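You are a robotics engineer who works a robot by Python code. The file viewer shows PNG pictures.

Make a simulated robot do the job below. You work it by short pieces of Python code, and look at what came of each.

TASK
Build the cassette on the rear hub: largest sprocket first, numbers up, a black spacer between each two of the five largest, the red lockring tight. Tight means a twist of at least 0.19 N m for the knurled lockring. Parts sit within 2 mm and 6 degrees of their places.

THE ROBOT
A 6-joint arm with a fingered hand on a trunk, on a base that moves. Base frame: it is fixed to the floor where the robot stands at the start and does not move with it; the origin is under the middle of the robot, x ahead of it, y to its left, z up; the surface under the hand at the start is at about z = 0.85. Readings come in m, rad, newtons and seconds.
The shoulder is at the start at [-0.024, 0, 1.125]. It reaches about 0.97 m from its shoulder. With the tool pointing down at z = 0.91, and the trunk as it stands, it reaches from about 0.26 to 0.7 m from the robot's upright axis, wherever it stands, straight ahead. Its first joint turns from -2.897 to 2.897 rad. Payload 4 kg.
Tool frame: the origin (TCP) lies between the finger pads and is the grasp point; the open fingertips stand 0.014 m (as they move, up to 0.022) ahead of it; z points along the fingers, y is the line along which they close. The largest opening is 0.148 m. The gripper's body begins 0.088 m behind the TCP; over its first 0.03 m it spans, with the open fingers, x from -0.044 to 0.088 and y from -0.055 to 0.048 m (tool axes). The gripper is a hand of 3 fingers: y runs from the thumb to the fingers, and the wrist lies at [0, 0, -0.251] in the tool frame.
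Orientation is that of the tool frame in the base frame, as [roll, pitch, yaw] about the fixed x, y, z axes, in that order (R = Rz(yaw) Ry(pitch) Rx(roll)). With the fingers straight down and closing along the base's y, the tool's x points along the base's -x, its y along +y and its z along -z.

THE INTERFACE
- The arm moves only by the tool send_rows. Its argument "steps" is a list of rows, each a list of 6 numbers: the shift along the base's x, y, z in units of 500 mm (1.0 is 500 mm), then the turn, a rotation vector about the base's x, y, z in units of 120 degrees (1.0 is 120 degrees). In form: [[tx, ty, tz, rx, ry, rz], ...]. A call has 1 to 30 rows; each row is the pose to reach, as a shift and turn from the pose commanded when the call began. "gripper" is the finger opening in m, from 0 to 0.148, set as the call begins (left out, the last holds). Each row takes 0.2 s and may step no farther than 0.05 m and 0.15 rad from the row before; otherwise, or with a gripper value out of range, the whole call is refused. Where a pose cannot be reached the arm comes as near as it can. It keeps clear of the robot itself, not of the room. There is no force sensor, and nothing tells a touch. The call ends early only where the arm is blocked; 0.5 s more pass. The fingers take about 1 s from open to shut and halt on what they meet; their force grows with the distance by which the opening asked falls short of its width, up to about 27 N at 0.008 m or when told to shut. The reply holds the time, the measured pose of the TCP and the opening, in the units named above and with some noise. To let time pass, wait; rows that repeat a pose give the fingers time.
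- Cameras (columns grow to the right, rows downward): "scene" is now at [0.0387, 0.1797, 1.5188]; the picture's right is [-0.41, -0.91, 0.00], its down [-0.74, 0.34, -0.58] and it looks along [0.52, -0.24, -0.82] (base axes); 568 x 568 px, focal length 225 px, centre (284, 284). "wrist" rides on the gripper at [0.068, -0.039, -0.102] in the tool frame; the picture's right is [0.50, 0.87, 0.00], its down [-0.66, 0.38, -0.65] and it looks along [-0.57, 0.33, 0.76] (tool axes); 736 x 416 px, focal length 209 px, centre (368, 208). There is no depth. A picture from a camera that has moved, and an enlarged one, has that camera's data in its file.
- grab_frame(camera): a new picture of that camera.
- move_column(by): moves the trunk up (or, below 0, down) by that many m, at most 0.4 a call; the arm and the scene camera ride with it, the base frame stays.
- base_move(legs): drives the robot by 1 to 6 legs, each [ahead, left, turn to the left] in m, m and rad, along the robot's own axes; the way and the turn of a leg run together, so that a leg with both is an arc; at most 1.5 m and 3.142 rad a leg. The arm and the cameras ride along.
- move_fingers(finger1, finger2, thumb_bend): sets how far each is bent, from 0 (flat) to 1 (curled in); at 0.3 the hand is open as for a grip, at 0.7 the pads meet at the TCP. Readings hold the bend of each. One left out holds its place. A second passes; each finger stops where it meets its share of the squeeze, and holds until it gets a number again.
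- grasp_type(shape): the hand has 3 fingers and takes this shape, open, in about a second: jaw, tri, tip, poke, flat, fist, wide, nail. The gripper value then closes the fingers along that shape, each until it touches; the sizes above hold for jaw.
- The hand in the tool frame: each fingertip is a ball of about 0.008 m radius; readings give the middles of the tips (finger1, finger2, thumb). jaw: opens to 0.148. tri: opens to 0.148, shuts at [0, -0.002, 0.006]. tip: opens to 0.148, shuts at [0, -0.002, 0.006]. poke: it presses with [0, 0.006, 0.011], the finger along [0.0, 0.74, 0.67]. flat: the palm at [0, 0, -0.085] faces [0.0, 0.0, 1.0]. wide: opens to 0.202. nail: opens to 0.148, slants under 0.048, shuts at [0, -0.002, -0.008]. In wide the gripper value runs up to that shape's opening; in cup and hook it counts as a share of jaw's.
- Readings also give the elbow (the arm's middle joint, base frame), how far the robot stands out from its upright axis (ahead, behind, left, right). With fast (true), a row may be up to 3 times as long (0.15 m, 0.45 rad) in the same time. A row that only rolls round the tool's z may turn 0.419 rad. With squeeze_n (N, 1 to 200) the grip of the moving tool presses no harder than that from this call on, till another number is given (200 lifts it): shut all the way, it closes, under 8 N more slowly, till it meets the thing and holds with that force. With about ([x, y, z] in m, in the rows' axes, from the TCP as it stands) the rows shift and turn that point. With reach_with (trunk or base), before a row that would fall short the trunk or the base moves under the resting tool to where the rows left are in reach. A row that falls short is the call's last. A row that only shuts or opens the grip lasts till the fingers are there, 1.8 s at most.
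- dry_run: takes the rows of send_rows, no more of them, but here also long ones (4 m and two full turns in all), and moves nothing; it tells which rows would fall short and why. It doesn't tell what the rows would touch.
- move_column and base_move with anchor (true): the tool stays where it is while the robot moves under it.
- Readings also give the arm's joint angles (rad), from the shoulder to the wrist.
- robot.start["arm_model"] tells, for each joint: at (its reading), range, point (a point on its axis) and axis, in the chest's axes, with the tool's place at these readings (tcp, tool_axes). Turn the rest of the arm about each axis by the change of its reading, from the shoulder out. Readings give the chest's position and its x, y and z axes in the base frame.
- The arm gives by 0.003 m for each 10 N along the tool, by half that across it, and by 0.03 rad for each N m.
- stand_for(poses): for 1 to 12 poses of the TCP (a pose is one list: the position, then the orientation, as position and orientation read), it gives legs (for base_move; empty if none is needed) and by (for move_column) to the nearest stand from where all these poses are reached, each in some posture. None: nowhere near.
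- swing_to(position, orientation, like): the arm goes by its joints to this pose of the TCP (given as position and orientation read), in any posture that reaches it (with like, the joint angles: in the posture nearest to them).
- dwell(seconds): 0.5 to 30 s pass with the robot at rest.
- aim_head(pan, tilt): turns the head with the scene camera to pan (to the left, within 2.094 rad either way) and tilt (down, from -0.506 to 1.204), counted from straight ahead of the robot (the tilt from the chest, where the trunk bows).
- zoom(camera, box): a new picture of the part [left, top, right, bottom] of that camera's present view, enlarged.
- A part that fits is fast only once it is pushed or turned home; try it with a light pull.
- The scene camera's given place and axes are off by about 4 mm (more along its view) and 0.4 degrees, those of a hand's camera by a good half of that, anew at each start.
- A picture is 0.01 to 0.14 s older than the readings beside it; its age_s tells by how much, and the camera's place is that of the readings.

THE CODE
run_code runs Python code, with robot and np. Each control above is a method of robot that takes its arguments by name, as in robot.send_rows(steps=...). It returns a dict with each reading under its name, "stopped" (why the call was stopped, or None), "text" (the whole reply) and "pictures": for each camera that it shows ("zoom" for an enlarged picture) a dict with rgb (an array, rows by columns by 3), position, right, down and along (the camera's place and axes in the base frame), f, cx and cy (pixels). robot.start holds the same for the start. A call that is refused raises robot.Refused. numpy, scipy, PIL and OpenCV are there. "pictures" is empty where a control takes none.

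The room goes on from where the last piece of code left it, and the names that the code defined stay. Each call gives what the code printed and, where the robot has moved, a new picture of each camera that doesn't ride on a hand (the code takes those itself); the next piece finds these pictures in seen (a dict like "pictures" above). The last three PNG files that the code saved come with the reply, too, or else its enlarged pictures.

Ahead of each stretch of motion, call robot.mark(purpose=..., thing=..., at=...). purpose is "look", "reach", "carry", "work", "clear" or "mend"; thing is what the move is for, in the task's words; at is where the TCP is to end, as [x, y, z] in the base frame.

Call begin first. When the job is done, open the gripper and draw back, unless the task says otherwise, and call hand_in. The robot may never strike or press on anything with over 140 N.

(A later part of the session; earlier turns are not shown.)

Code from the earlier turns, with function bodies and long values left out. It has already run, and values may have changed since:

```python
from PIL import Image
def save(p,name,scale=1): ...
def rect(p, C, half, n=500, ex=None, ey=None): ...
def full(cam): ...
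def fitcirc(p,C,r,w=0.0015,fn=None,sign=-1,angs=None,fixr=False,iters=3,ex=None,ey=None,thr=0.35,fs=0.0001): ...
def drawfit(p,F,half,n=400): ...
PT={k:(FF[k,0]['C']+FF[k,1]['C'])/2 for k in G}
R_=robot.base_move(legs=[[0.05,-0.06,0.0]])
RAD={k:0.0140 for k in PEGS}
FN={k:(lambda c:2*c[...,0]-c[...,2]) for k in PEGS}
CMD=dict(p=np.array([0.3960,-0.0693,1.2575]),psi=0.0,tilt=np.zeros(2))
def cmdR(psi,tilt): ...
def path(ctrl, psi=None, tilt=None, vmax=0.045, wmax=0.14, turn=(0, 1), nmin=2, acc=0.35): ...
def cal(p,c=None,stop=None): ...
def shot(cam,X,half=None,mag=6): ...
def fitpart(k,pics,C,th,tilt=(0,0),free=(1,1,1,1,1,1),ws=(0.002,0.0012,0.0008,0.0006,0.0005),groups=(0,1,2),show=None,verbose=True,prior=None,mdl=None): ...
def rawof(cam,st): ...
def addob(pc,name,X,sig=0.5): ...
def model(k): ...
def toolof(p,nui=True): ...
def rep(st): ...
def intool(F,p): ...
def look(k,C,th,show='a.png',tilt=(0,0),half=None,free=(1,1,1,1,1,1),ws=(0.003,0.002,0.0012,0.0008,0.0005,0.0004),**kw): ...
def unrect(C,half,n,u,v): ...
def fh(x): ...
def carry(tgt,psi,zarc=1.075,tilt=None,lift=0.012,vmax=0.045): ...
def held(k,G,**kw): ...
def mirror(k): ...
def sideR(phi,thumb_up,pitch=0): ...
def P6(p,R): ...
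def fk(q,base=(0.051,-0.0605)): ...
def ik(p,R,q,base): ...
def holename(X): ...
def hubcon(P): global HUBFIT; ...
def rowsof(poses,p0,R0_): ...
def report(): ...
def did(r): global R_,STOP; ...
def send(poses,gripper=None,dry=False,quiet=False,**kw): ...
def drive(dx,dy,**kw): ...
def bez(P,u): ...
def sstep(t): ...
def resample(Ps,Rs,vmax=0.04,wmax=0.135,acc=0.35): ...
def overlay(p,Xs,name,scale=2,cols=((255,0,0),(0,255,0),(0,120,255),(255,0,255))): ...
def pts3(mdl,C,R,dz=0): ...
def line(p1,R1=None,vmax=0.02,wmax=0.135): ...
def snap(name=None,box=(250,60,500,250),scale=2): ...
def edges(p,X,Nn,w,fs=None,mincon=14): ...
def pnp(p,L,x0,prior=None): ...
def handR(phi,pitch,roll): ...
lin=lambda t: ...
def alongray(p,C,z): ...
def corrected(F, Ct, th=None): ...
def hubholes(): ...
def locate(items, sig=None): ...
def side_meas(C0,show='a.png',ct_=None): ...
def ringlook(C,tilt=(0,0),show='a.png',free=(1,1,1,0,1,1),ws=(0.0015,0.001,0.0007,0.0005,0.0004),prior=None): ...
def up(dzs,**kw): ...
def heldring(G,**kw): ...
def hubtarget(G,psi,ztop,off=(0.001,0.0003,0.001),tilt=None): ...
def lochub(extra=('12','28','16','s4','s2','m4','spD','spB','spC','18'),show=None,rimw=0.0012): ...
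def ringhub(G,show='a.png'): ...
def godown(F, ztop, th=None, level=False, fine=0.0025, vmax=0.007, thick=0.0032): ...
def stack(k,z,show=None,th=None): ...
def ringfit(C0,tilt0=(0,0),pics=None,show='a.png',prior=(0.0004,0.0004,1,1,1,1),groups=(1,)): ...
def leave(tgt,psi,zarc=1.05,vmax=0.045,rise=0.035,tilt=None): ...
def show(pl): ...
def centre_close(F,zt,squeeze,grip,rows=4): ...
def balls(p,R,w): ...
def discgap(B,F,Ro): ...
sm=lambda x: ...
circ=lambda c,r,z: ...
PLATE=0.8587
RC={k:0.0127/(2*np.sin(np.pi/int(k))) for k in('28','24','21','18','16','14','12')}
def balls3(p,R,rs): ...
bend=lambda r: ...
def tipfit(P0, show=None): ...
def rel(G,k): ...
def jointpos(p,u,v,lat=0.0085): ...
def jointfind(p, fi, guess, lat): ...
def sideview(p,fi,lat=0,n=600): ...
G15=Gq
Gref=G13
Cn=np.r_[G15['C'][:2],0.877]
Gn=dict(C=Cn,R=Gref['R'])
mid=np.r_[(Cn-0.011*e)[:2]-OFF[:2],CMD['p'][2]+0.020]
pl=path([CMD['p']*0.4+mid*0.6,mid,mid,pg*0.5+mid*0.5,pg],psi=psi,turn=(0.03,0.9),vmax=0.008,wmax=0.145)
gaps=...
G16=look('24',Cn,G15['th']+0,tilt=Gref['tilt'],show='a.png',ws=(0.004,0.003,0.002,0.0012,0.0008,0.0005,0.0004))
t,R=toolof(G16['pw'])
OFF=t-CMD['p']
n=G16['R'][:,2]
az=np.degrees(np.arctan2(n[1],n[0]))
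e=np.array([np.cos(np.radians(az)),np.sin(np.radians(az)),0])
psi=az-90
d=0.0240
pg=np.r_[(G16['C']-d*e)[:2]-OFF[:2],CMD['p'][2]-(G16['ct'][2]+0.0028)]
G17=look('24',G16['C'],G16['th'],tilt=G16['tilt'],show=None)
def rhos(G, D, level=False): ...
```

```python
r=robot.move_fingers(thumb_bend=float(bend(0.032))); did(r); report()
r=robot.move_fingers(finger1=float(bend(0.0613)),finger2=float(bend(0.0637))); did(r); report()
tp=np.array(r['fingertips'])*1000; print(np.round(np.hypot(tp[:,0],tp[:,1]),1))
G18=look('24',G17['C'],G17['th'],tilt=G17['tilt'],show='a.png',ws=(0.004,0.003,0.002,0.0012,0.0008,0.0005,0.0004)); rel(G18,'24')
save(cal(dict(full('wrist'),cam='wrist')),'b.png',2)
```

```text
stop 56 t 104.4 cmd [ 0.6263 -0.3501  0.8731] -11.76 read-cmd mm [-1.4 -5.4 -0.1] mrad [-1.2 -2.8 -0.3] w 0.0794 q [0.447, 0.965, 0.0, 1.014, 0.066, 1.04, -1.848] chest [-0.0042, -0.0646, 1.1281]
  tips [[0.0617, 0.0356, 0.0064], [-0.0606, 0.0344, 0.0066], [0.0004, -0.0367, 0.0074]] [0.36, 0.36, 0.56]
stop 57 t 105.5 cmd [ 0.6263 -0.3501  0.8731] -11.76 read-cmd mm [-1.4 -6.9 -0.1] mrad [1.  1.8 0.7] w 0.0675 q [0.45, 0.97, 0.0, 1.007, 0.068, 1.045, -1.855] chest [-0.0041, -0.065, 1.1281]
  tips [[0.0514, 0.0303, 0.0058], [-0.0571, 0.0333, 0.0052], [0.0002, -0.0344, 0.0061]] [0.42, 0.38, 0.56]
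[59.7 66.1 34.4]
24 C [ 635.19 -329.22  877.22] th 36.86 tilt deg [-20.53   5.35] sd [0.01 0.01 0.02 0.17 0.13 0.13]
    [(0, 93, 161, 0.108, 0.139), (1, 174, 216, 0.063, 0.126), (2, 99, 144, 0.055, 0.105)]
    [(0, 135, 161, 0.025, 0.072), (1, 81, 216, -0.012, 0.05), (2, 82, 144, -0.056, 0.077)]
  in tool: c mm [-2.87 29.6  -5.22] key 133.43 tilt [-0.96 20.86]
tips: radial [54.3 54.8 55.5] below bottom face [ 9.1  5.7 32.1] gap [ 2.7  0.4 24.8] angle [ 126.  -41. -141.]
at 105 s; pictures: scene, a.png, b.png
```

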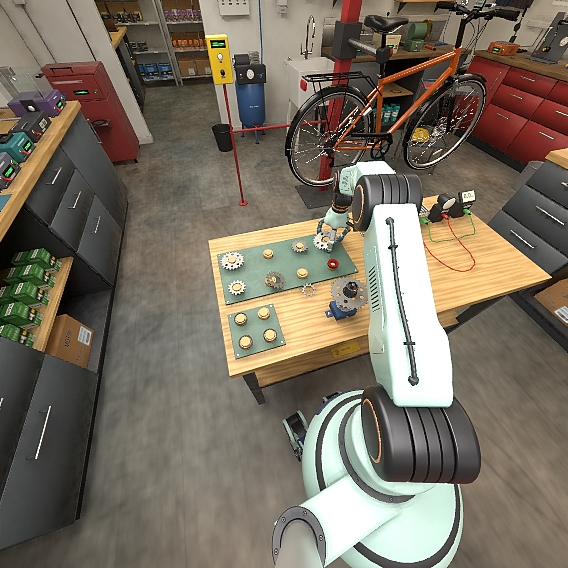

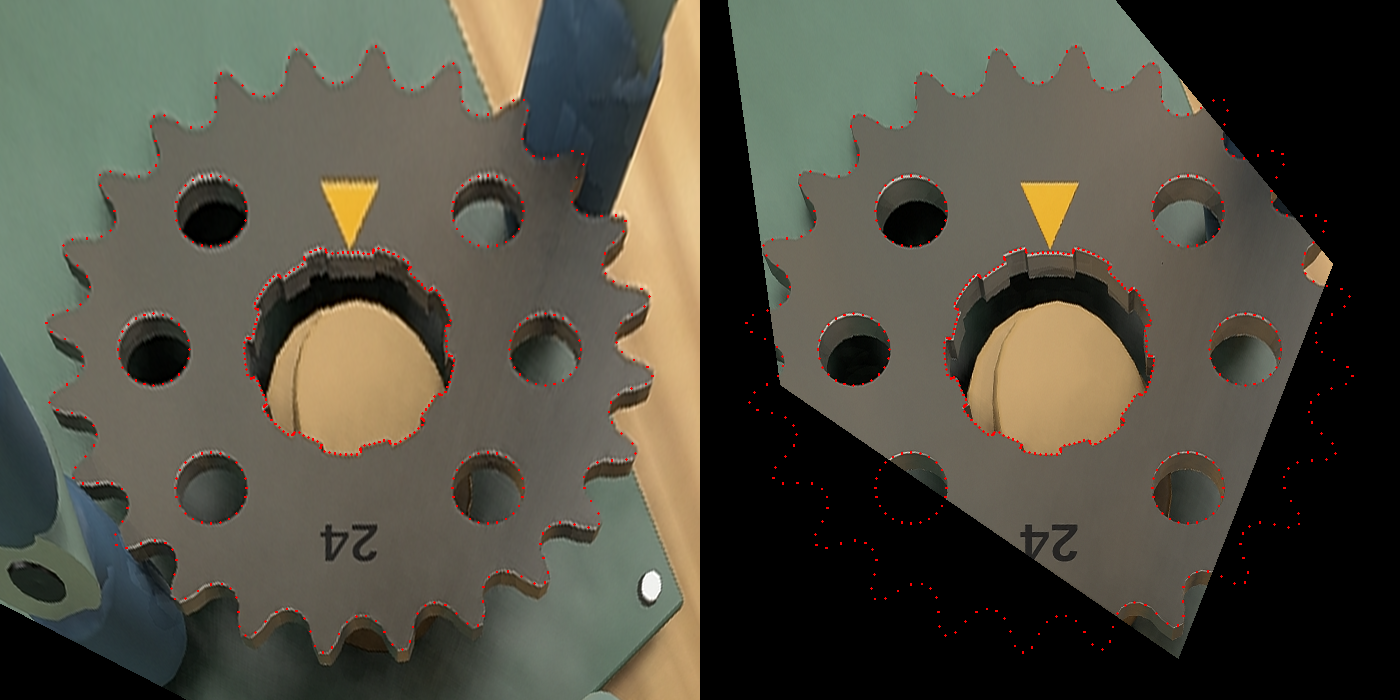

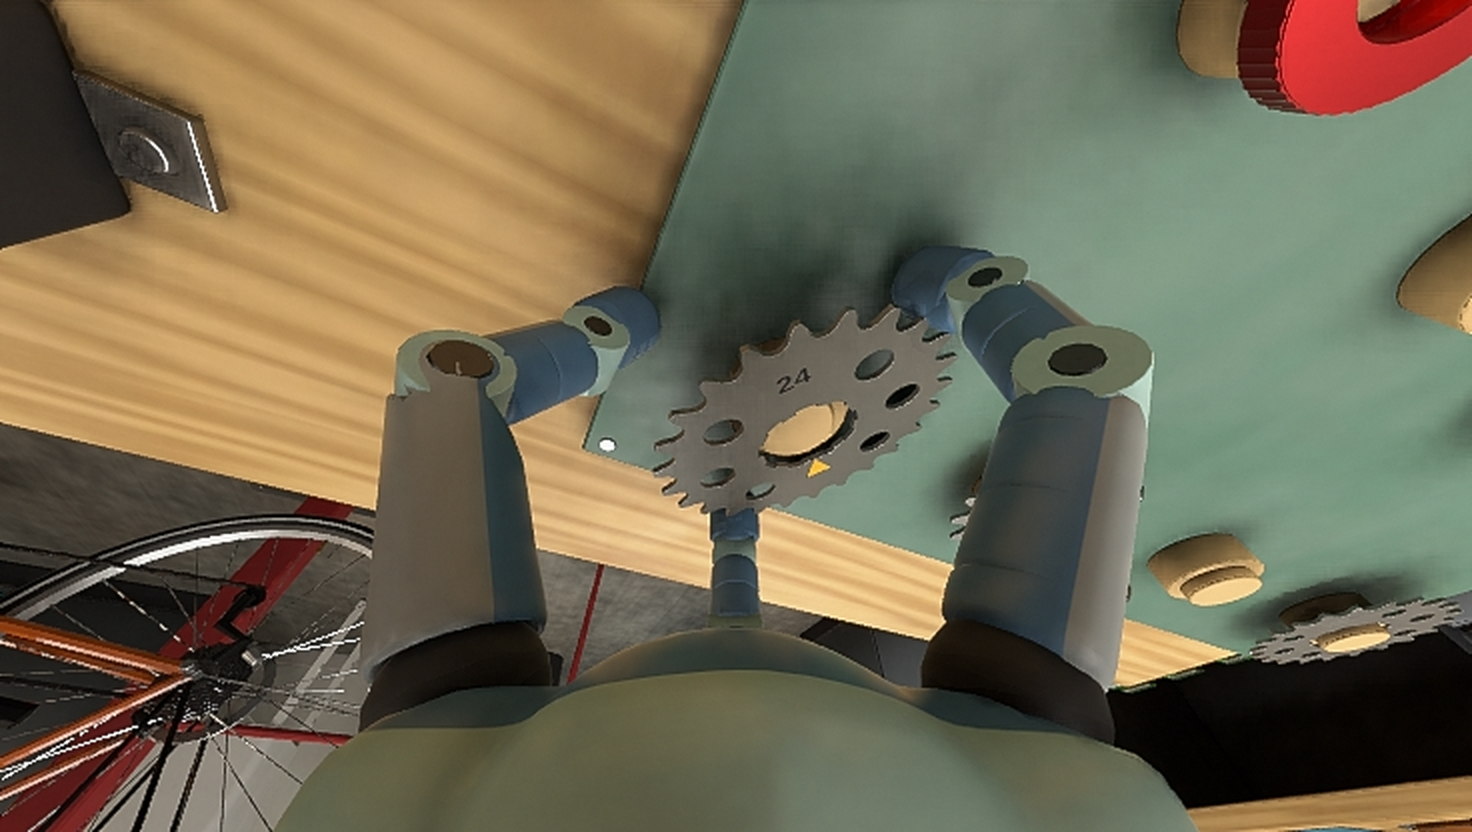

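```python
p0=CMD['p'].copy(); dl=np.array([-0.0028,-0.0074,0.0008])-0.002*e
robot.mark(purpose='mend',thing='24-tooth sprocket',at=[float(x) for x in p0+dl])
send([(p0+dl*f,CMD['psi'],CMD['tilt']) for f in(0.4,0.8,1.0)])
tp=np.array(R_['fingertips'])*1000; print(np.round(np.hypot(tp[:,0],tp[:,1]),1))
G19=look('24',G18['C'],G18['th'],tilt=G18['tilt'],show='a.png',ws=(0.004,0.003,0.002,0.0012,0.0008,0.0005,0.0004)); rel(G19,'24')
ps=shot('scene',G19['C'],0.08); save(ps,'c.png',1.5)
```

```text
stop 58 t 106.5 cmd [ 0.6231 -0.3595  0.8739] -11.76 read-cmd mm [0.8 2.  2.1] mrad [ 2.5 -5.6 -0.3] w 0.0712 q [0.457, 0.965, 0.0, 1.011, 0.072, 1.045, -1.861] chest [-0.0037, -0.0619, 1.1294]
  tips [[0.0566, 0.0306, 0.0057], [-0.0546, 0.0314, 0.006], [0.0001, -0.0344, 0.006]] [0.39, 0.4, 0.56]
[64.3 63.  34.4]
24 C [ 630.11 -327.46  876.46] th 34.73 tilt deg [-20.01  -0.21] sd [0.01 0.01 0.02 0.17 0.15 0.16]
    [(0, 114, 161, 0.101, 0.112), (1, 179, 216, 0.077, 0.093), (2, 115, 144, 0.042, 0.078)]
    [(0, 122, 161, 0.041, 0.066), (1, 80, 216, -0.01, 0.044), (2, 84, 144, -0.049, 0.063)]
  in tool: c mm [-0.   31.91 -1.8 ] key 135.07 tilt [ 4.08 19.2 ]
tips: radial [57.  54.  59.9] below bottom face [ 1.7  9.6 27.7] gap [ 0.5  3.  21.9] angle [ 133.  -44. -138.]
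at 106 s; pictures: scene, a.png, c.png
```

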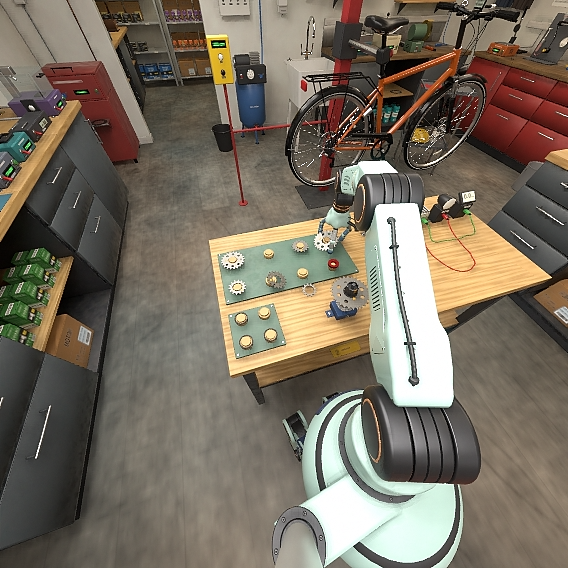

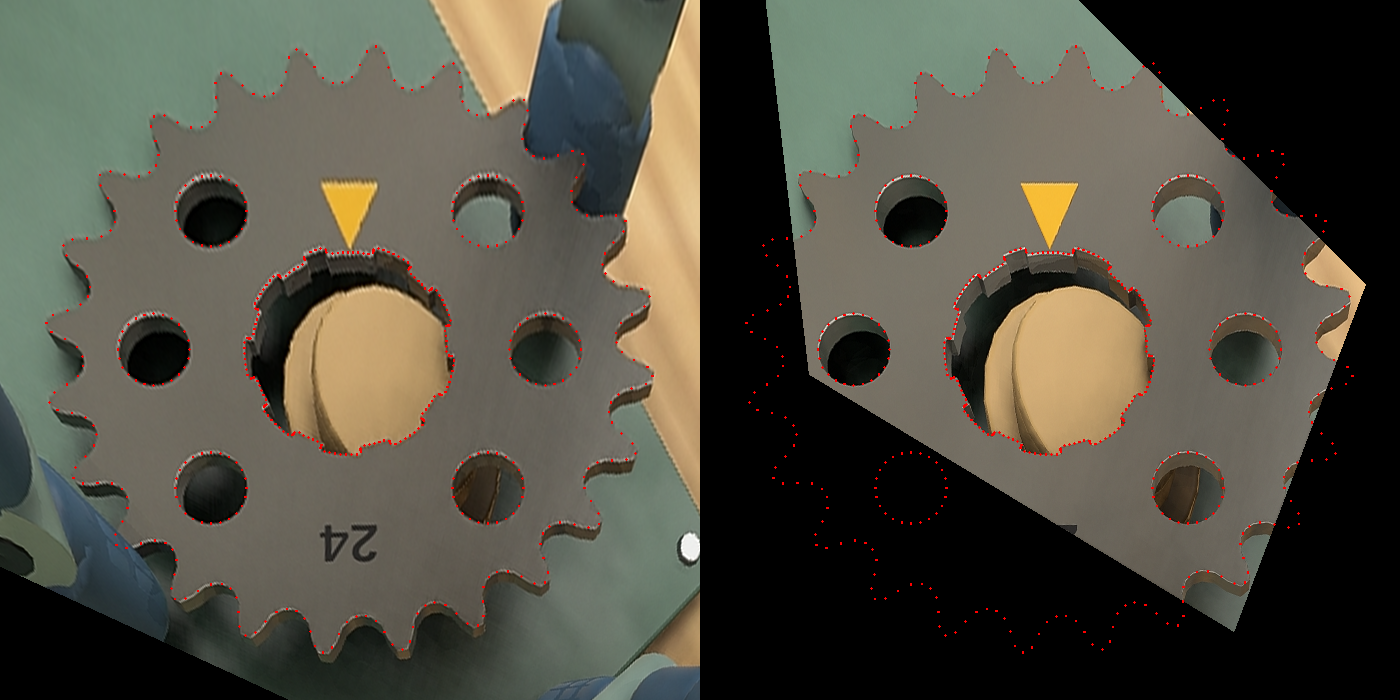

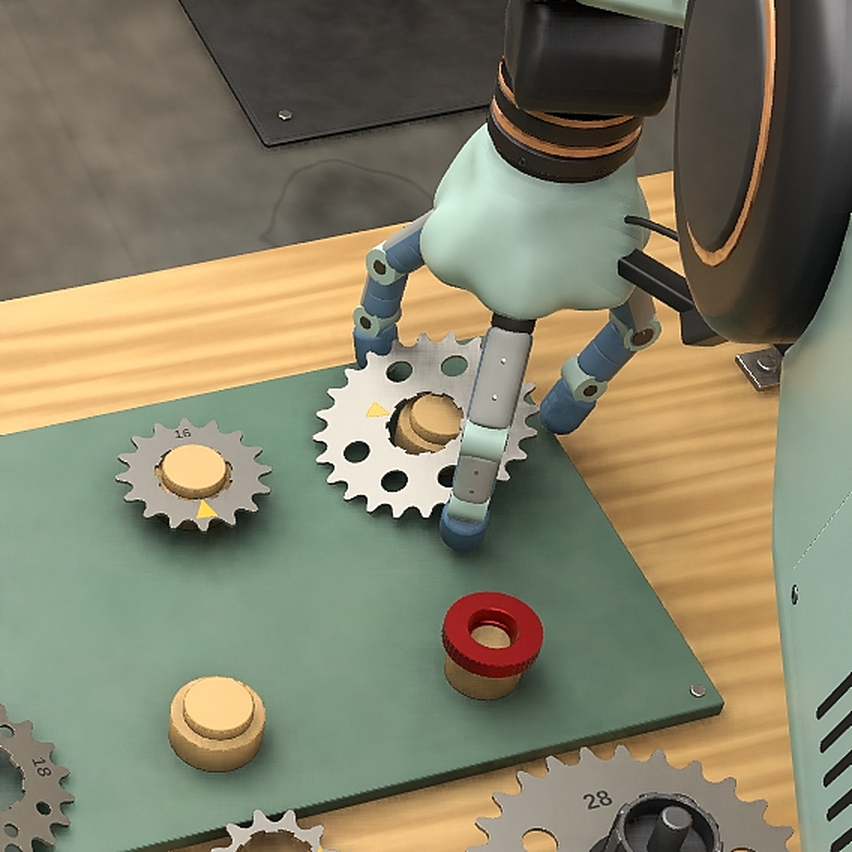

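```python
robot.mark(purpose='mend',thing='24-tooth sprocket',at=[float(x) for x in CMD['p']])
r=robot.move_fingers(finger1=float(bend(0.0675)),finger2=float(bend(0.0675))); did(r); report()
G20=look('24',G19['C'],G19['th'],tilt=G19['tilt'],show=None); rel(G20,'24')
t,R=toolof(G20['pw']); OFF=t-CMD['p']; n=G20['R'][:,2]; az=np.degrees(np.arctan2(n[1],n[0])); e=np.array([np.cos(np.radians(az)),np.sin(np.radians(az)),0]); print(az,OFF)
psi=az-90; d=0.0270
pg=np.r_[(G20['C']-d*e)[:2]-OFF[:2],CMD['p'][2]-(G20['ct'][2]+0.0020)]; print(pg-CMD['p'],psi)
B=balls3(pg+OFF,cmdR(psi,(0,0)),[0.0635,0.0635,0.0344]); q=(B-G20['C'])@G20['R']*1000; print(np.hypot(q[:,0],q[:,1]),-q[:,2]-1.8,np.degrees(np.arctan2(q[:,1],q[:,0]))-(az-G20['th']),(B[:,2]-G20['C'][2]+0.877-PLATE)*1000)
```

```text
stop 59 t 107.4 cmd [ 0.6231 -0.3595  0.8739] -11.76 read-cmd mm [0.7 1.5 2. ] mrad [ 2.5 -5.6 -2.3] w 0.0758 q [0.457, 0.965, 0.0, 1.011, 0.072, 1.045, -1.861] chest [-0.0037, -0.0621, 1.1294]
  tips [[0.06, 0.0342, 0.0061], [-0.06, 0.0354, 0.0062], [0.0001, -0.0344, 0.006]] [0.37, 0.37, 0.56]
24 C [ 631.86 -328.81  876.58] th 34.51 tilt deg [-19.98   1.69] sd [0.01 0.01 0.02 0.17 0.16 0.16]
    [(0, 116, 161, 0.112, 0.124), (1, 185, 216, 0.052, 0.096), (2, 110, 144, 0.04, 0.084)]
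    [(0, 111, 161, 0.048, 0.071), (1, 63, 216, 0.014, 0.036), (2, 80, 144, -0.047, 0.067)]
  in tool: c mm [-1.98 31.39 -1.92] key 135.36 tilt [ 2.25 19.55]
tips: radial [62.4 58.1 59.2] below bottom face [ 2.3  6.7 28. ] gap [ 6.   3.6 21.9] angle [ 129.  -40. -139.]
85.16552574067664 [0.0004 0.0003 0.0008]
[ 0.0061  0.0034 -0.0001] -4.834474259323358
[55.4686 55.4686 54.8906] [ 4.2146  4.2146 26.891 ] [  82.4885  -82.4885 -180.    ] [10.1641 10.1641 10.1641]
at 107 s; pictures: scene, 848_zoom.png, 850_zoom.png
```

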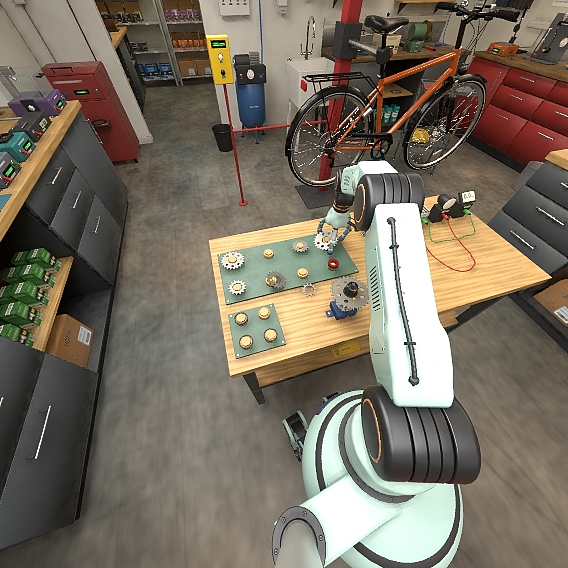

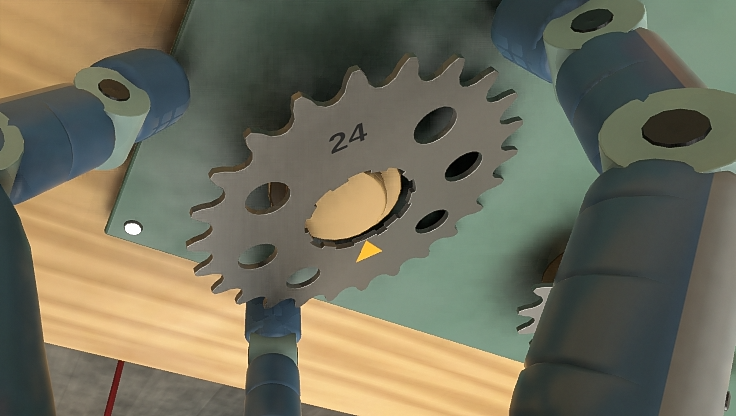

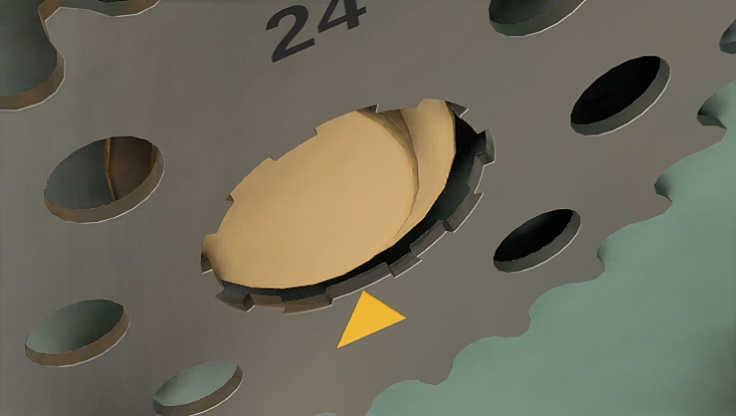

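```python
pg=pg-0.001*e
robot.mark(purpose='mend',thing='24-tooth sprocket',at=[float(x) for x in pg])
send([(CMD['p']*0.5+pg*0.5,(CMD['psi']*0.5+psi*0.5),CMD['tilt']),(pg,psi,CMD['tilt'])],squeeze_n=7)
G21=look('24',G20['C'],G20['th'],tilt=G20['tilt'],show=None); rel(G21,'24'); rr=rhos(G21,0.0545); print(rr)
if rr[:2,1].min()>3.3:
    r=robot.move_fingers(finger1=float(bend(rr[0,0])),finger2=float(bend(rr[1,0]))); did(r); report()
    tp=np.array(r['fingertips'])*1000; print(np.round(np.hypot(tp[:,0],tp[:,1]),1))
    G22=look('24',G21['C'],G21['th'],tilt=G21['tilt'],show='a.png'); rel(G22,'24')
```

```text
stop 60 t 108.2 cmd [ 0.6291 -0.357   0.8738] -4.83 read-cmd mm [1.9 0.3 3. ] mrad [ 2.2 -4.2  0.8] w 0.0758 q [0.45, 0.983, 0.0, 0.974, 0.07, 1.065, -1.974] chest [-0.0037, -0.0621, 1.1294]
  tips [[0.06, 0.0342, 0.0061], [-0.06, 0.0354, 0.0062], [0.0001, -0.0344, 0.006]] [0.37, 0.37, 0.56]
24 C [ 631.45 -328.29  876.2 ] th 34.59 tilt deg [-19.94   1.65] sd [0.01 0.01 0.02 0.18 0.15 0.16]
    [(0, 101, 161, 0.094, 0.11), (1, 176, 216, 0.066, 0.111), (2, 115, 144, 0.031, 0.089)]
    [(0, 117, 161, 0.027, 0.073), (1, 58, 216, -0.023, 0.053), (2, 89, 144, -0.033, 0.074)]
  in tool: c mm [ 0.68 28.23 -1.75] key 142.42 tilt [-0.11 19.7 ]
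tips: radial [59.9 61.4 56.1] below bottom face [ 3.6  3.1 27. ] gap [ 3.8  5.1 20. ] angle [ 133.  -30. -129.]
[[ 0.0633  4.5009]
 [ 0.0618  4.5536]
 [ 0.0326 26.4839]]
stop 61 t 109.4 cmd [ 0.6291 -0.357   0.8738] -4.83 read-cmd mm [1.4 0.7 2.8] mrad [ 3.3 -3.3  2.8] w 0.0707 q [0.45, 0.983, 0.0, 0.976, 0.07, 1.063, -1.976] chest [-0.0039, -0.062, 1.1294]
  tips [[0.055, 0.0321, 0.0065], [-0.0565, 0.0323, 0.0055], [0.0001, -0.0344, 0.006]] [0.4, 0.39, 0.56]
[63.7 65.1 34.4]
24 C [ 631.63 -328.43  876.15] th 34.61 tilt deg [-19.89   2.02] sd [0.01 0.01 0.02 0.17 0.15 0.16]
    [(0, 117, 161, 0.11, 0.116), (1, 172, 216, 0.058, 0.104), (2, 122, 144, 0.052, 0.081)]
    [(0, 121, 161, 0.031, 0.072), (1, 55, 216, -0.004, 0.05), (2, 90, 144, -0.037, 0.067)]
  in tool: c mm [-0.06 27.81 -1.9 ] key 142.42 tilt [-0.46 19.68]
tips: radial [55.4 56.9 55.7] below bottom face [ 5.1  3.1 27. ] gap [ 0.5  0.8 19.9] angle [ 133.  -33. -129.]
at 109 s; pictures: scene, a.png
```

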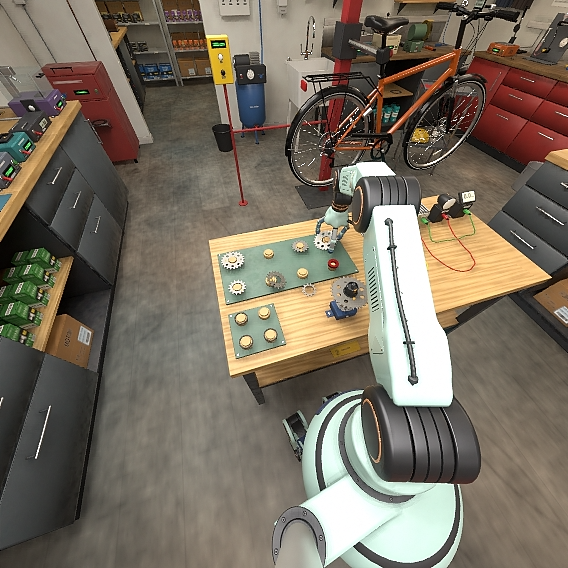

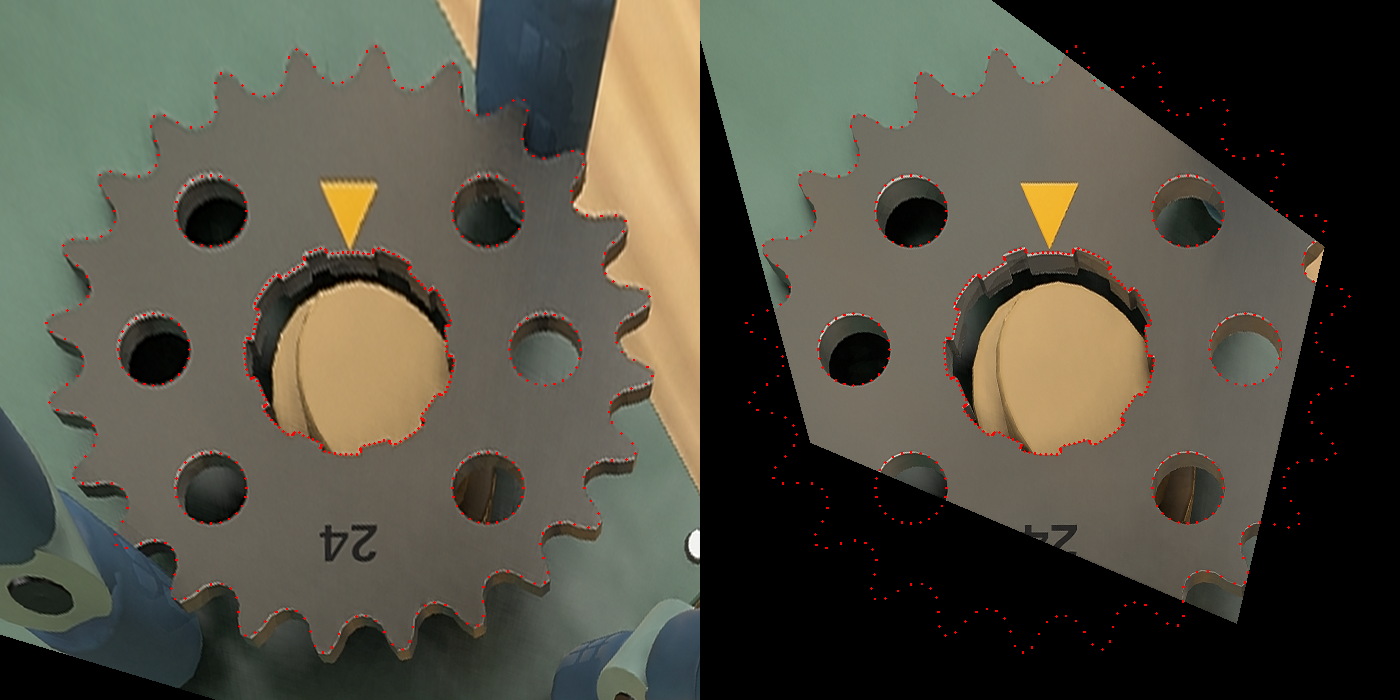

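```python
p0=CMD['p'].copy(); dl=np.array([0,0,0.004])-0.001*e
robot.mark(purpose='mend',thing='24-tooth sprocket',at=[float(x) for x in p0+dl])
send([(p0+dl*f,CMD['psi'],CMD['tilt']) for f in(0.3,0.7,1.0)])
tp=np.array(R_['fingertips'])*1000; print(np.round(np.hypot(tp[:,0],tp[:,1]),1))
def relook(k,G,dts=(1,0.75,0.5,0.25,0),dzs=(0,),show='a.png'):
    # try a few starting guesses (share of the old tilt), keep the best fit
    best=None; m,nn,g=model(k)
    pw=shot('wrist',G['C'],RC[k]*1.3)
    for f in dts:
        for dz in dzs:
            try: F=fitpart(k,[pw],G['C']+[0,0,dz+(1-f)*0.003],G['th'],G['tilt']*f,ws=(0.004,0.003,0.002,0.0012,0.0008),verbose=False)
            except Exception: continue
            X=pts3((m,),F['C'],F['R']); Nn=np.c_[nn,np.zeros(len(nn))]@F['R'].T; ee,ok=edges(pw,X,Nn,0.0008); sc=(ok&(np.abs(ee)<0.00025)).sum()
            if best is None or sc>best[0]: best=(sc,F)
    print('score',best[0],len(m)); F=best[1]
    return look(k,F['C'],F['th'],tilt=F['tilt'],show=show,ws=(0.0012,0.0008,0.0005,0.0004))
G23=relook('24',G22); rel(G23,'24')
```

```text
stop 62 t 110.3 cmd [ 0.629  -0.358   0.8778] -4.83 read-cmd mm [1.  1.2 1.5] mrad [ 2.2 -4.2  0.8] w 0.0713 q [0.452, 0.976, 0.0, 0.976, 0.07, 1.07, -1.976] chest [-0.0037, -0.0621, 1.1294]
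  tips [[0.055, 0.0321, 0.0065], [-0.0555, 0.0312, 0.0061], [0.0001, -0.0344, 0.006]] [0.4, 0.4, 0.56]
[63.7 63.7 34.4]
score 507 521
24 C [ 631.35 -331.74  881.3 ] th 34.11 tilt deg [-3.18  0.54] sd [0.01 0.01 0.02 0.18 0.22 0.24]
    [(0, 153, 161, 0.053, 0.067), (1, 203, 216, 0.021, 0.046), (2, 141, 144, -0.008, 0.049)]
    [(0, 160, 161, 0.001, 0.03), (1, 34, 216, 0.029, 0.036), (2, 122, 144, -0.045, 0.057)]
  in tool: c mm [-0.02 26.16 -0.74] key 141.17 tilt [-0.34  3.36]
tips: radial [55.3 55.8 60.1] below bottom face [5.4 4.4 8.5] gap [0.6 0.4 6.2] angle [ 135.  -33. -129.]
at 110 s; pictures: scene, a.png
```

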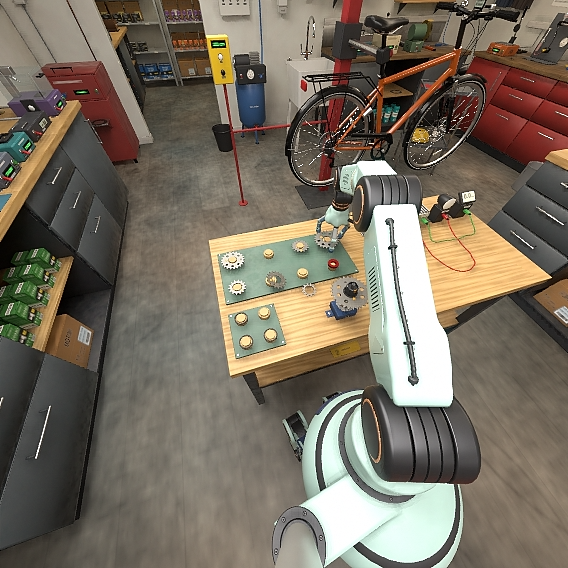

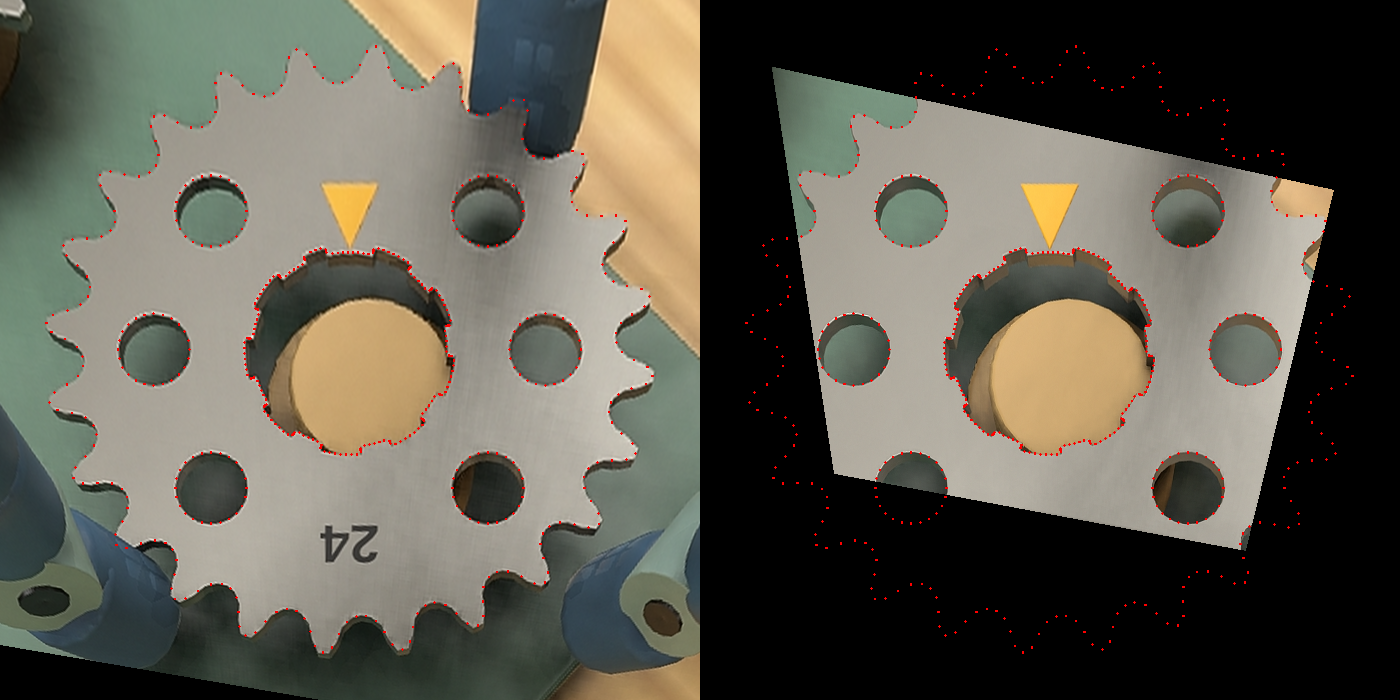

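```python
pc=G23['pc']; print(RAD['24'],FN['24'])
P=cal(dict(full('wrist'),cam='wrist'))
Image.fromarray(rect(pc,PT['24'],0.025,700)).save('a.png')
F=fitcirc(pc,PT['24'],RAD['24'],0.002,fn=FN['24'],sign=-1,angs=np.radians(np.arange(-30,150,3)),fixr=True,iters=4); print(F['C'],F['r'],F['n'],F['mad'])
Image.fromarray(drawfit(pc,F,0.022,700)).save('a.png')
ps=shot('scene',G23['C'],0.065); Gs=fitpart('24',[ps],G23['C'],G23['th'],G23['tilt'],groups=(1,2),ws=(0.002,0.0015,0.001,0.001))
print('disc-peg',(G23['C']-F['C'])*1000)
```

```text
0.014 <function <lambda> at 0x7fa5c066d120>
[ 0.6309 -0.3365  0.8786] 0.014 48 0.03845888757729628
24 C [ 630.69 -330.35  881.75] th 34.13 tilt deg [-3.09  0.53] sd [0.36 0.29 0.42 0.65 0.92 0.87]
    [(1, 176, 216, 0.039, 0.098), (2, 117, 144, 0.091, 0.137)]
disc-peg [0.442  4.7668 2.6751]
at 110 s; pictures: a.png
```

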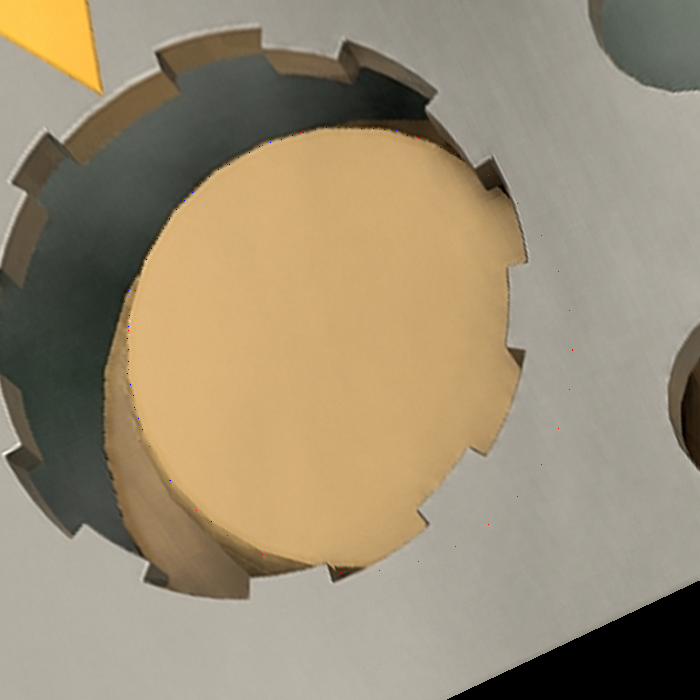

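```python
p0=CMD['p'].copy(); dxy=np.array([-0.0004,-0.0052])
pl=[(p0+np.r_[dxy*f,-dz/1000],CMD['psi'],CMD['tilt']) for f,dz in((0.5,0.6),(0.95,1.6),(1,3.2),(1,4.9),(1,6.2))]
robot.mark(purpose='mend',thing='24-tooth sprocket',at=[float(x) for x in pl[-1][0]])
send(pl)
tp=np.array(R_['fingertips'])*1000; print(np.round(np.hypot(tp[:,0],tp[:,1]),1))
G24=relook('24',dict(G23,C=G23['C']+np.r_[dxy,-0.0062],tilt=np.array([-0.1,0.01])),dts=(1,0,-1,-2),dzs=(0,-0.003)); rel(G24,'24')
```

```text
stop 63 t 111.6 cmd [ 0.6286 -0.3632  0.8716] -4.83 read-cmd mm [ 0.4 -0.5  1.3] mrad [ 3.2 -4.3  0.8] w 0.0709 q [0.459, 0.993, 0.0, 0.96, 0.072, 1.07, -1.984] chest [-0.0037, -0.0621, 1.1294]
  tips [[0.055, 0.0321, 0.0065], [-0.0555, 0.0312, 0.0061], [0.0001, -0.0344, 0.006]] [0.4, 0.4, 0.56]
[63.7 63.7 34.4]
score 483 521
24 C [ 631.27 -337.14  874.26] th 34.12 tilt deg [ 0.04 -0.03] sd [0.01 0.01 0.02 0.17 0.23 0.25]
    [(0, 132, 161, 0.021, 0.045), (1, 209, 216, 0.028, 0.044), (2, 143, 144, -0.017, 0.042)]
    [(0, 132, 161, 0.007, 0.02), (1, 33, 216, 0.001, 0.021), (2, 123, 144, -0.051, 0.054)]
  in tool: c mm [-0.07 25.66 -1.62] key 141.14 tilt [-0.12  0.1 ]
tips: radial [55.4 55.7 60.1] below bottom face [6.4 5.8 5.9] gap [1.3 1.1 4.9] angle [ 134.  -33. -129.]
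at 112 s; pictures: scene, a.png
```

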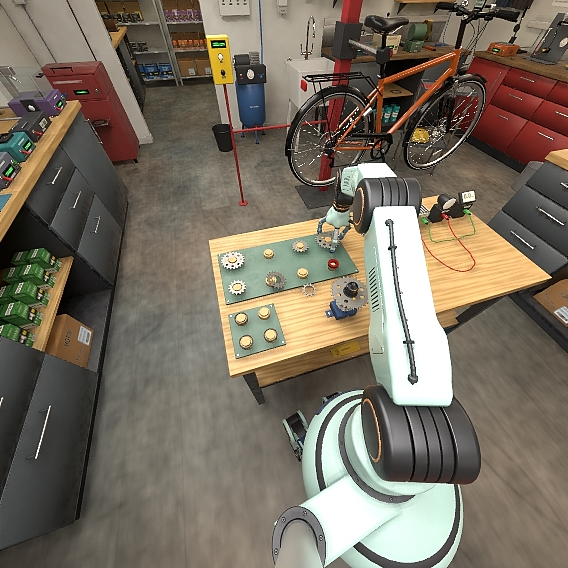

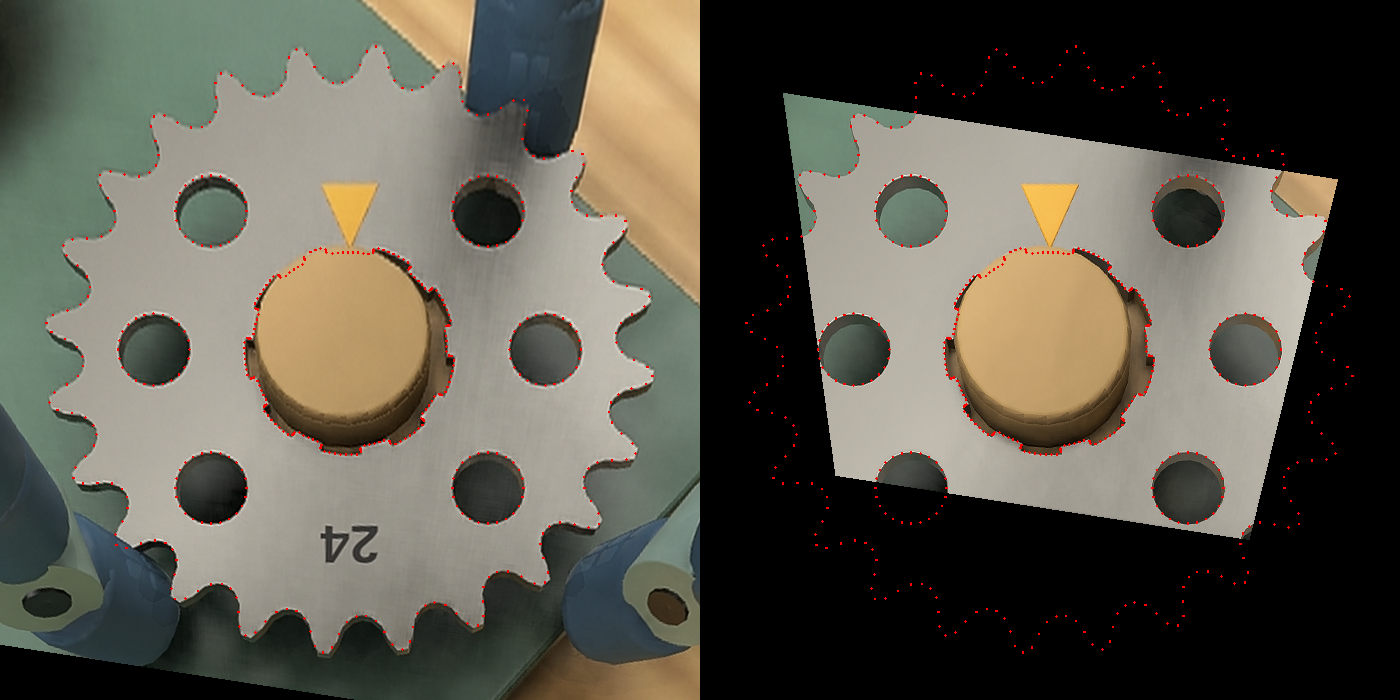

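```python
print('thumb joint',jointfind(G24['pw'],2,(44,-13),8.5)[:3])
robot.mark(purpose='reach',thing='24-tooth sprocket',at=[float(x) for x in CMD['p']+[0,0,0.0008]])
up([0.0008])
G25=look('24',G24['C'],G24['th'],tilt=G24['tilt'],show=None,verbose=False); rel(G25,'24'); rr=rhos(G25,[0.0547,0.0547,0.0545]); print(rr)
r=robot.move_fingers(finger1=float(bend(rr[0,0])),finger2=float(bend(rr[1,0])),thumb_bend=float(bend(rr[2,0]))); did(r); report()
tp=np.array(r['fingertips'])*1000; print(np.round(np.hypot(tp[:,0],tp[:,1]),1))
G26=look('24',G25['C'],G25['th'],tilt=G25['tilt'],show='a.png',ws=(0.004,0.003,0.002,0.0012,0.0008,0.0005,0.0004)); rel(G26,'24')
```

```text
thumb joint (np.float64(42.41326203208556), np.float64(-14.485775401069517), np.float64(3.4503318308930475))
stop 64 t 112.2 cmd [ 0.6286 -0.3632  0.8724] -4.83 read-cmd mm [ 0.3 -0.4  0.5] mrad [ 3.2 -4.3  0.8] w 0.0704 q [0.459, 0.993, 0.0, 0.958, 0.072, 1.07, -1.984] chest [-0.0037, -0.0621, 1.1294]
  tips [[0.0559, 0.031, 0.007], [-0.0543, 0.0321, 0.0063], [0.0001, -0.0344, 0.006]] [0.4, 0.4, 0.56]
  in tool: c mm [-0.18 25.59 -1.71] key 140.77 tilt [-0.1   0.12]
tips: radial [56.3 54.5 60. ] below bottom face [7.  6.1 6. ] gap [2.4 0.5 4.8] angle [ 135.  -32. -129.]
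[[0.0626 6.086 ]
 [0.0629 5.9032]
 [0.0289 6.1186]]
stop 65 t 113.1 cmd [ 0.6286 -0.3632  0.8724] -4.83 read-cmd mm [ 0.4 -0.5  0.8] mrad [ 2.2 -4.2  0.8] w 0.0684 q [0.459, 0.993, 0.0, 0.96, 0.07, 1.07, -1.983] chest [-0.0037, -0.0621, 1.1294]
  tips [[0.0551, 0.0334, 0.0051], [-0.0543, 0.0321, 0.0063], [0.0006, -0.0296, 0.0054]] [0.4, 0.4, 0.58]
[64.4 63.1 29.6]
24 C [ 631.79 -337.05  874.65] th 33.96 tilt deg [0.06 0.26] sd [0.01 0.01 0.02 0.17 0.22 0.25]
    [(0, 141, 161, 0.044, 0.052), (1, 207, 216, 0.029, 0.045), (2, 142, 144, -0.005, 0.038)]
    [(0, 141, 161, 0.005, 0.018), (1, 34, 216, 0.0, 0.028), (2, 123, 144, -0.056, 0.057)]
  in tool: c mm [-0.59 25.84 -1.75] key 141.29 tilt [-0.4   0.09]
tips: radial [56.2 54.1 55.4] below bottom face [5.4 5.9 5.4] gap [1.3 0.  0.7] angle [ 134.  -32. -130.]
at 113 s; pictures: scene, a.png
```

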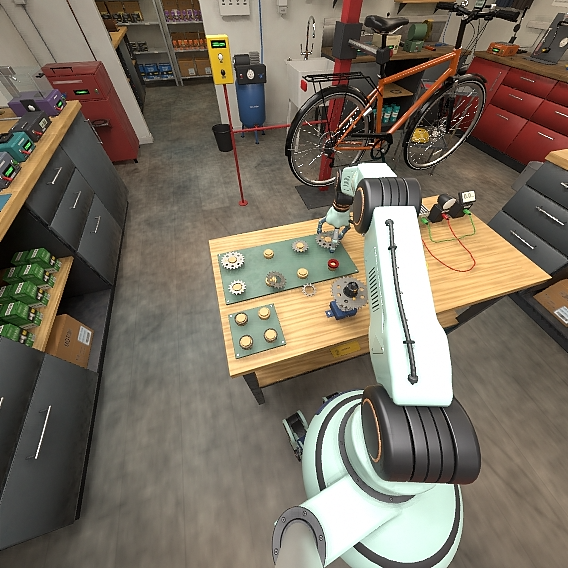

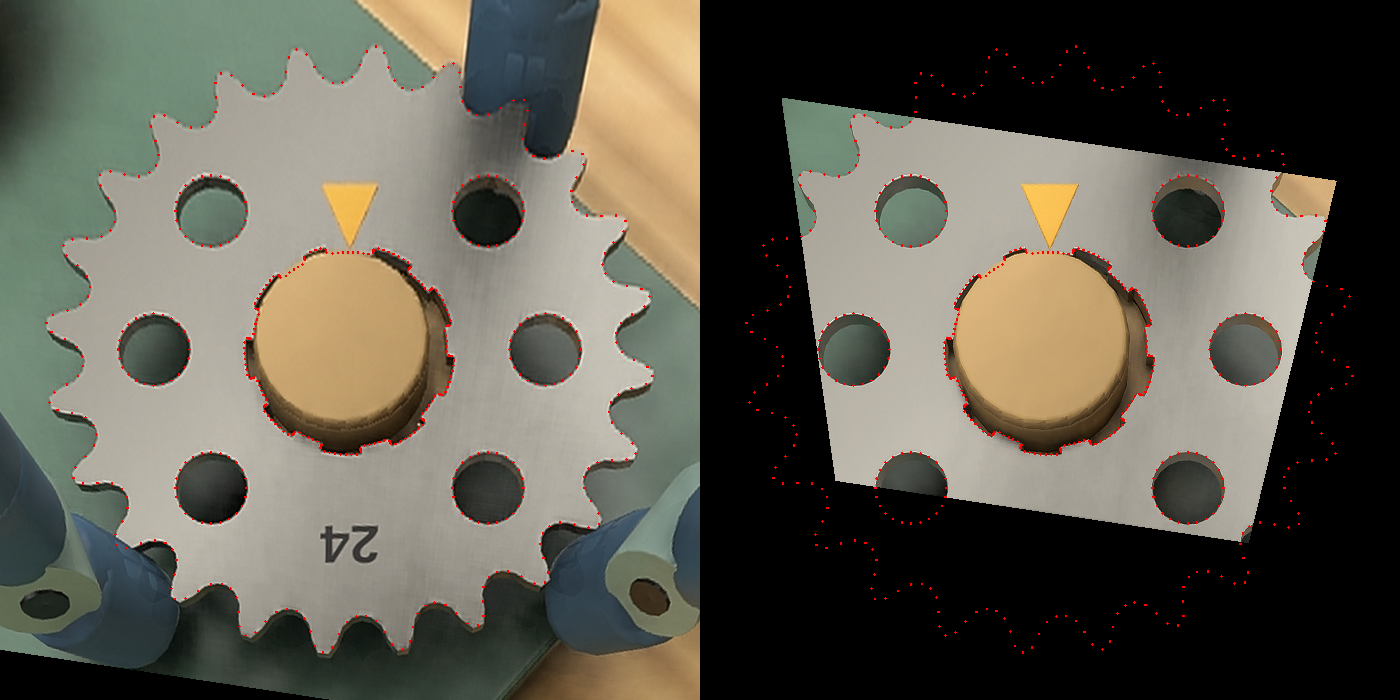

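```python
robot.mark(purpose='carry',thing='24-tooth sprocket',at=[float(x) for x in CMD['p']+[0,0,0.004]])
up([0.0015,0.003,0.004])
Gq=held('24',G26,show=None,verbose=False); rel(Gq,'24'); print(Gq['C'])
for i in range(2):
    r=robot.dwell(seconds=1.0); did(r); tp=np.array(r['fingertips'])*1000
    print('t',r['t'],'rho',np.round(np.hypot(tp[:,0],tp[:,1]),1),np.round(tp[:,2],1),r['bend'],r['width'])
    Gq=held('24',Gq,show='a.png',verbose=False); rel(Gq,'24'); print(Gq['C'])
G27=Gq
```

```text
stop 66 t 113.9 cmd [ 0.6286 -0.3632  0.8764] -4.83 read-cmd mm [ 1.7 -0.5  2.9] mrad [ 2.2 -4.2  0.8] w 0.0686 q [0.459, 0.99, 0.0, 0.955, 0.07, 1.077, -1.983] chest [-0.0037, -0.0621, 1.1294]
  tips [[0.0551, 0.0334, 0.0051], [-0.0543, 0.0321, 0.0063], [0.0006, -0.0296, 0.0054]] [0.4, 0.4, 0.58]
  in tool: c mm [-0.17 25.95 -1.59] key 141.39 tilt [-0.51 -0.13]
tips: radial [55.7 54.5 55.6] below bottom face [5.4 5.6 5.1] gap [0.9 0.1 0.6] angle [ 134.  -32. -129.]
[ 0.6322 -0.3382  0.88  ]
t 114.9 rho [64.4 63.1 29.6] [5.1 6.3 5.4] [0.4, 0.4, 0.58] 0.0686
  in tool: c mm [-0.2  25.93 -1.59] key 141.39 tilt [-0.51 -0.14]
tips: radial [55.7 54.5 55.5] below bottom face [5.4 5.6 5.1] gap [0.9 0.1 0.6] angle [ 134.  -32. -129.]
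[ 0.6322 -0.3382  0.8797]
t 115.9 rho [64.4 63.1 29.6] [5.1 6.3 5.4] [0.4, 0.4, 0.58] 0.0686
  in tool: c mm [-0.2  25.93 -1.59] key 141.39 tilt [-0.52 -0.14]
tips: radial [55.7 54.5 55.5] below bottom face [5.4 5.6 5.1] gap [0.9 0.1 0.6] angle [ 134.  -32. -129.]
[ 0.6322 -0.3382  0.8797]
at 116 s; pictures: scene, a.png
```

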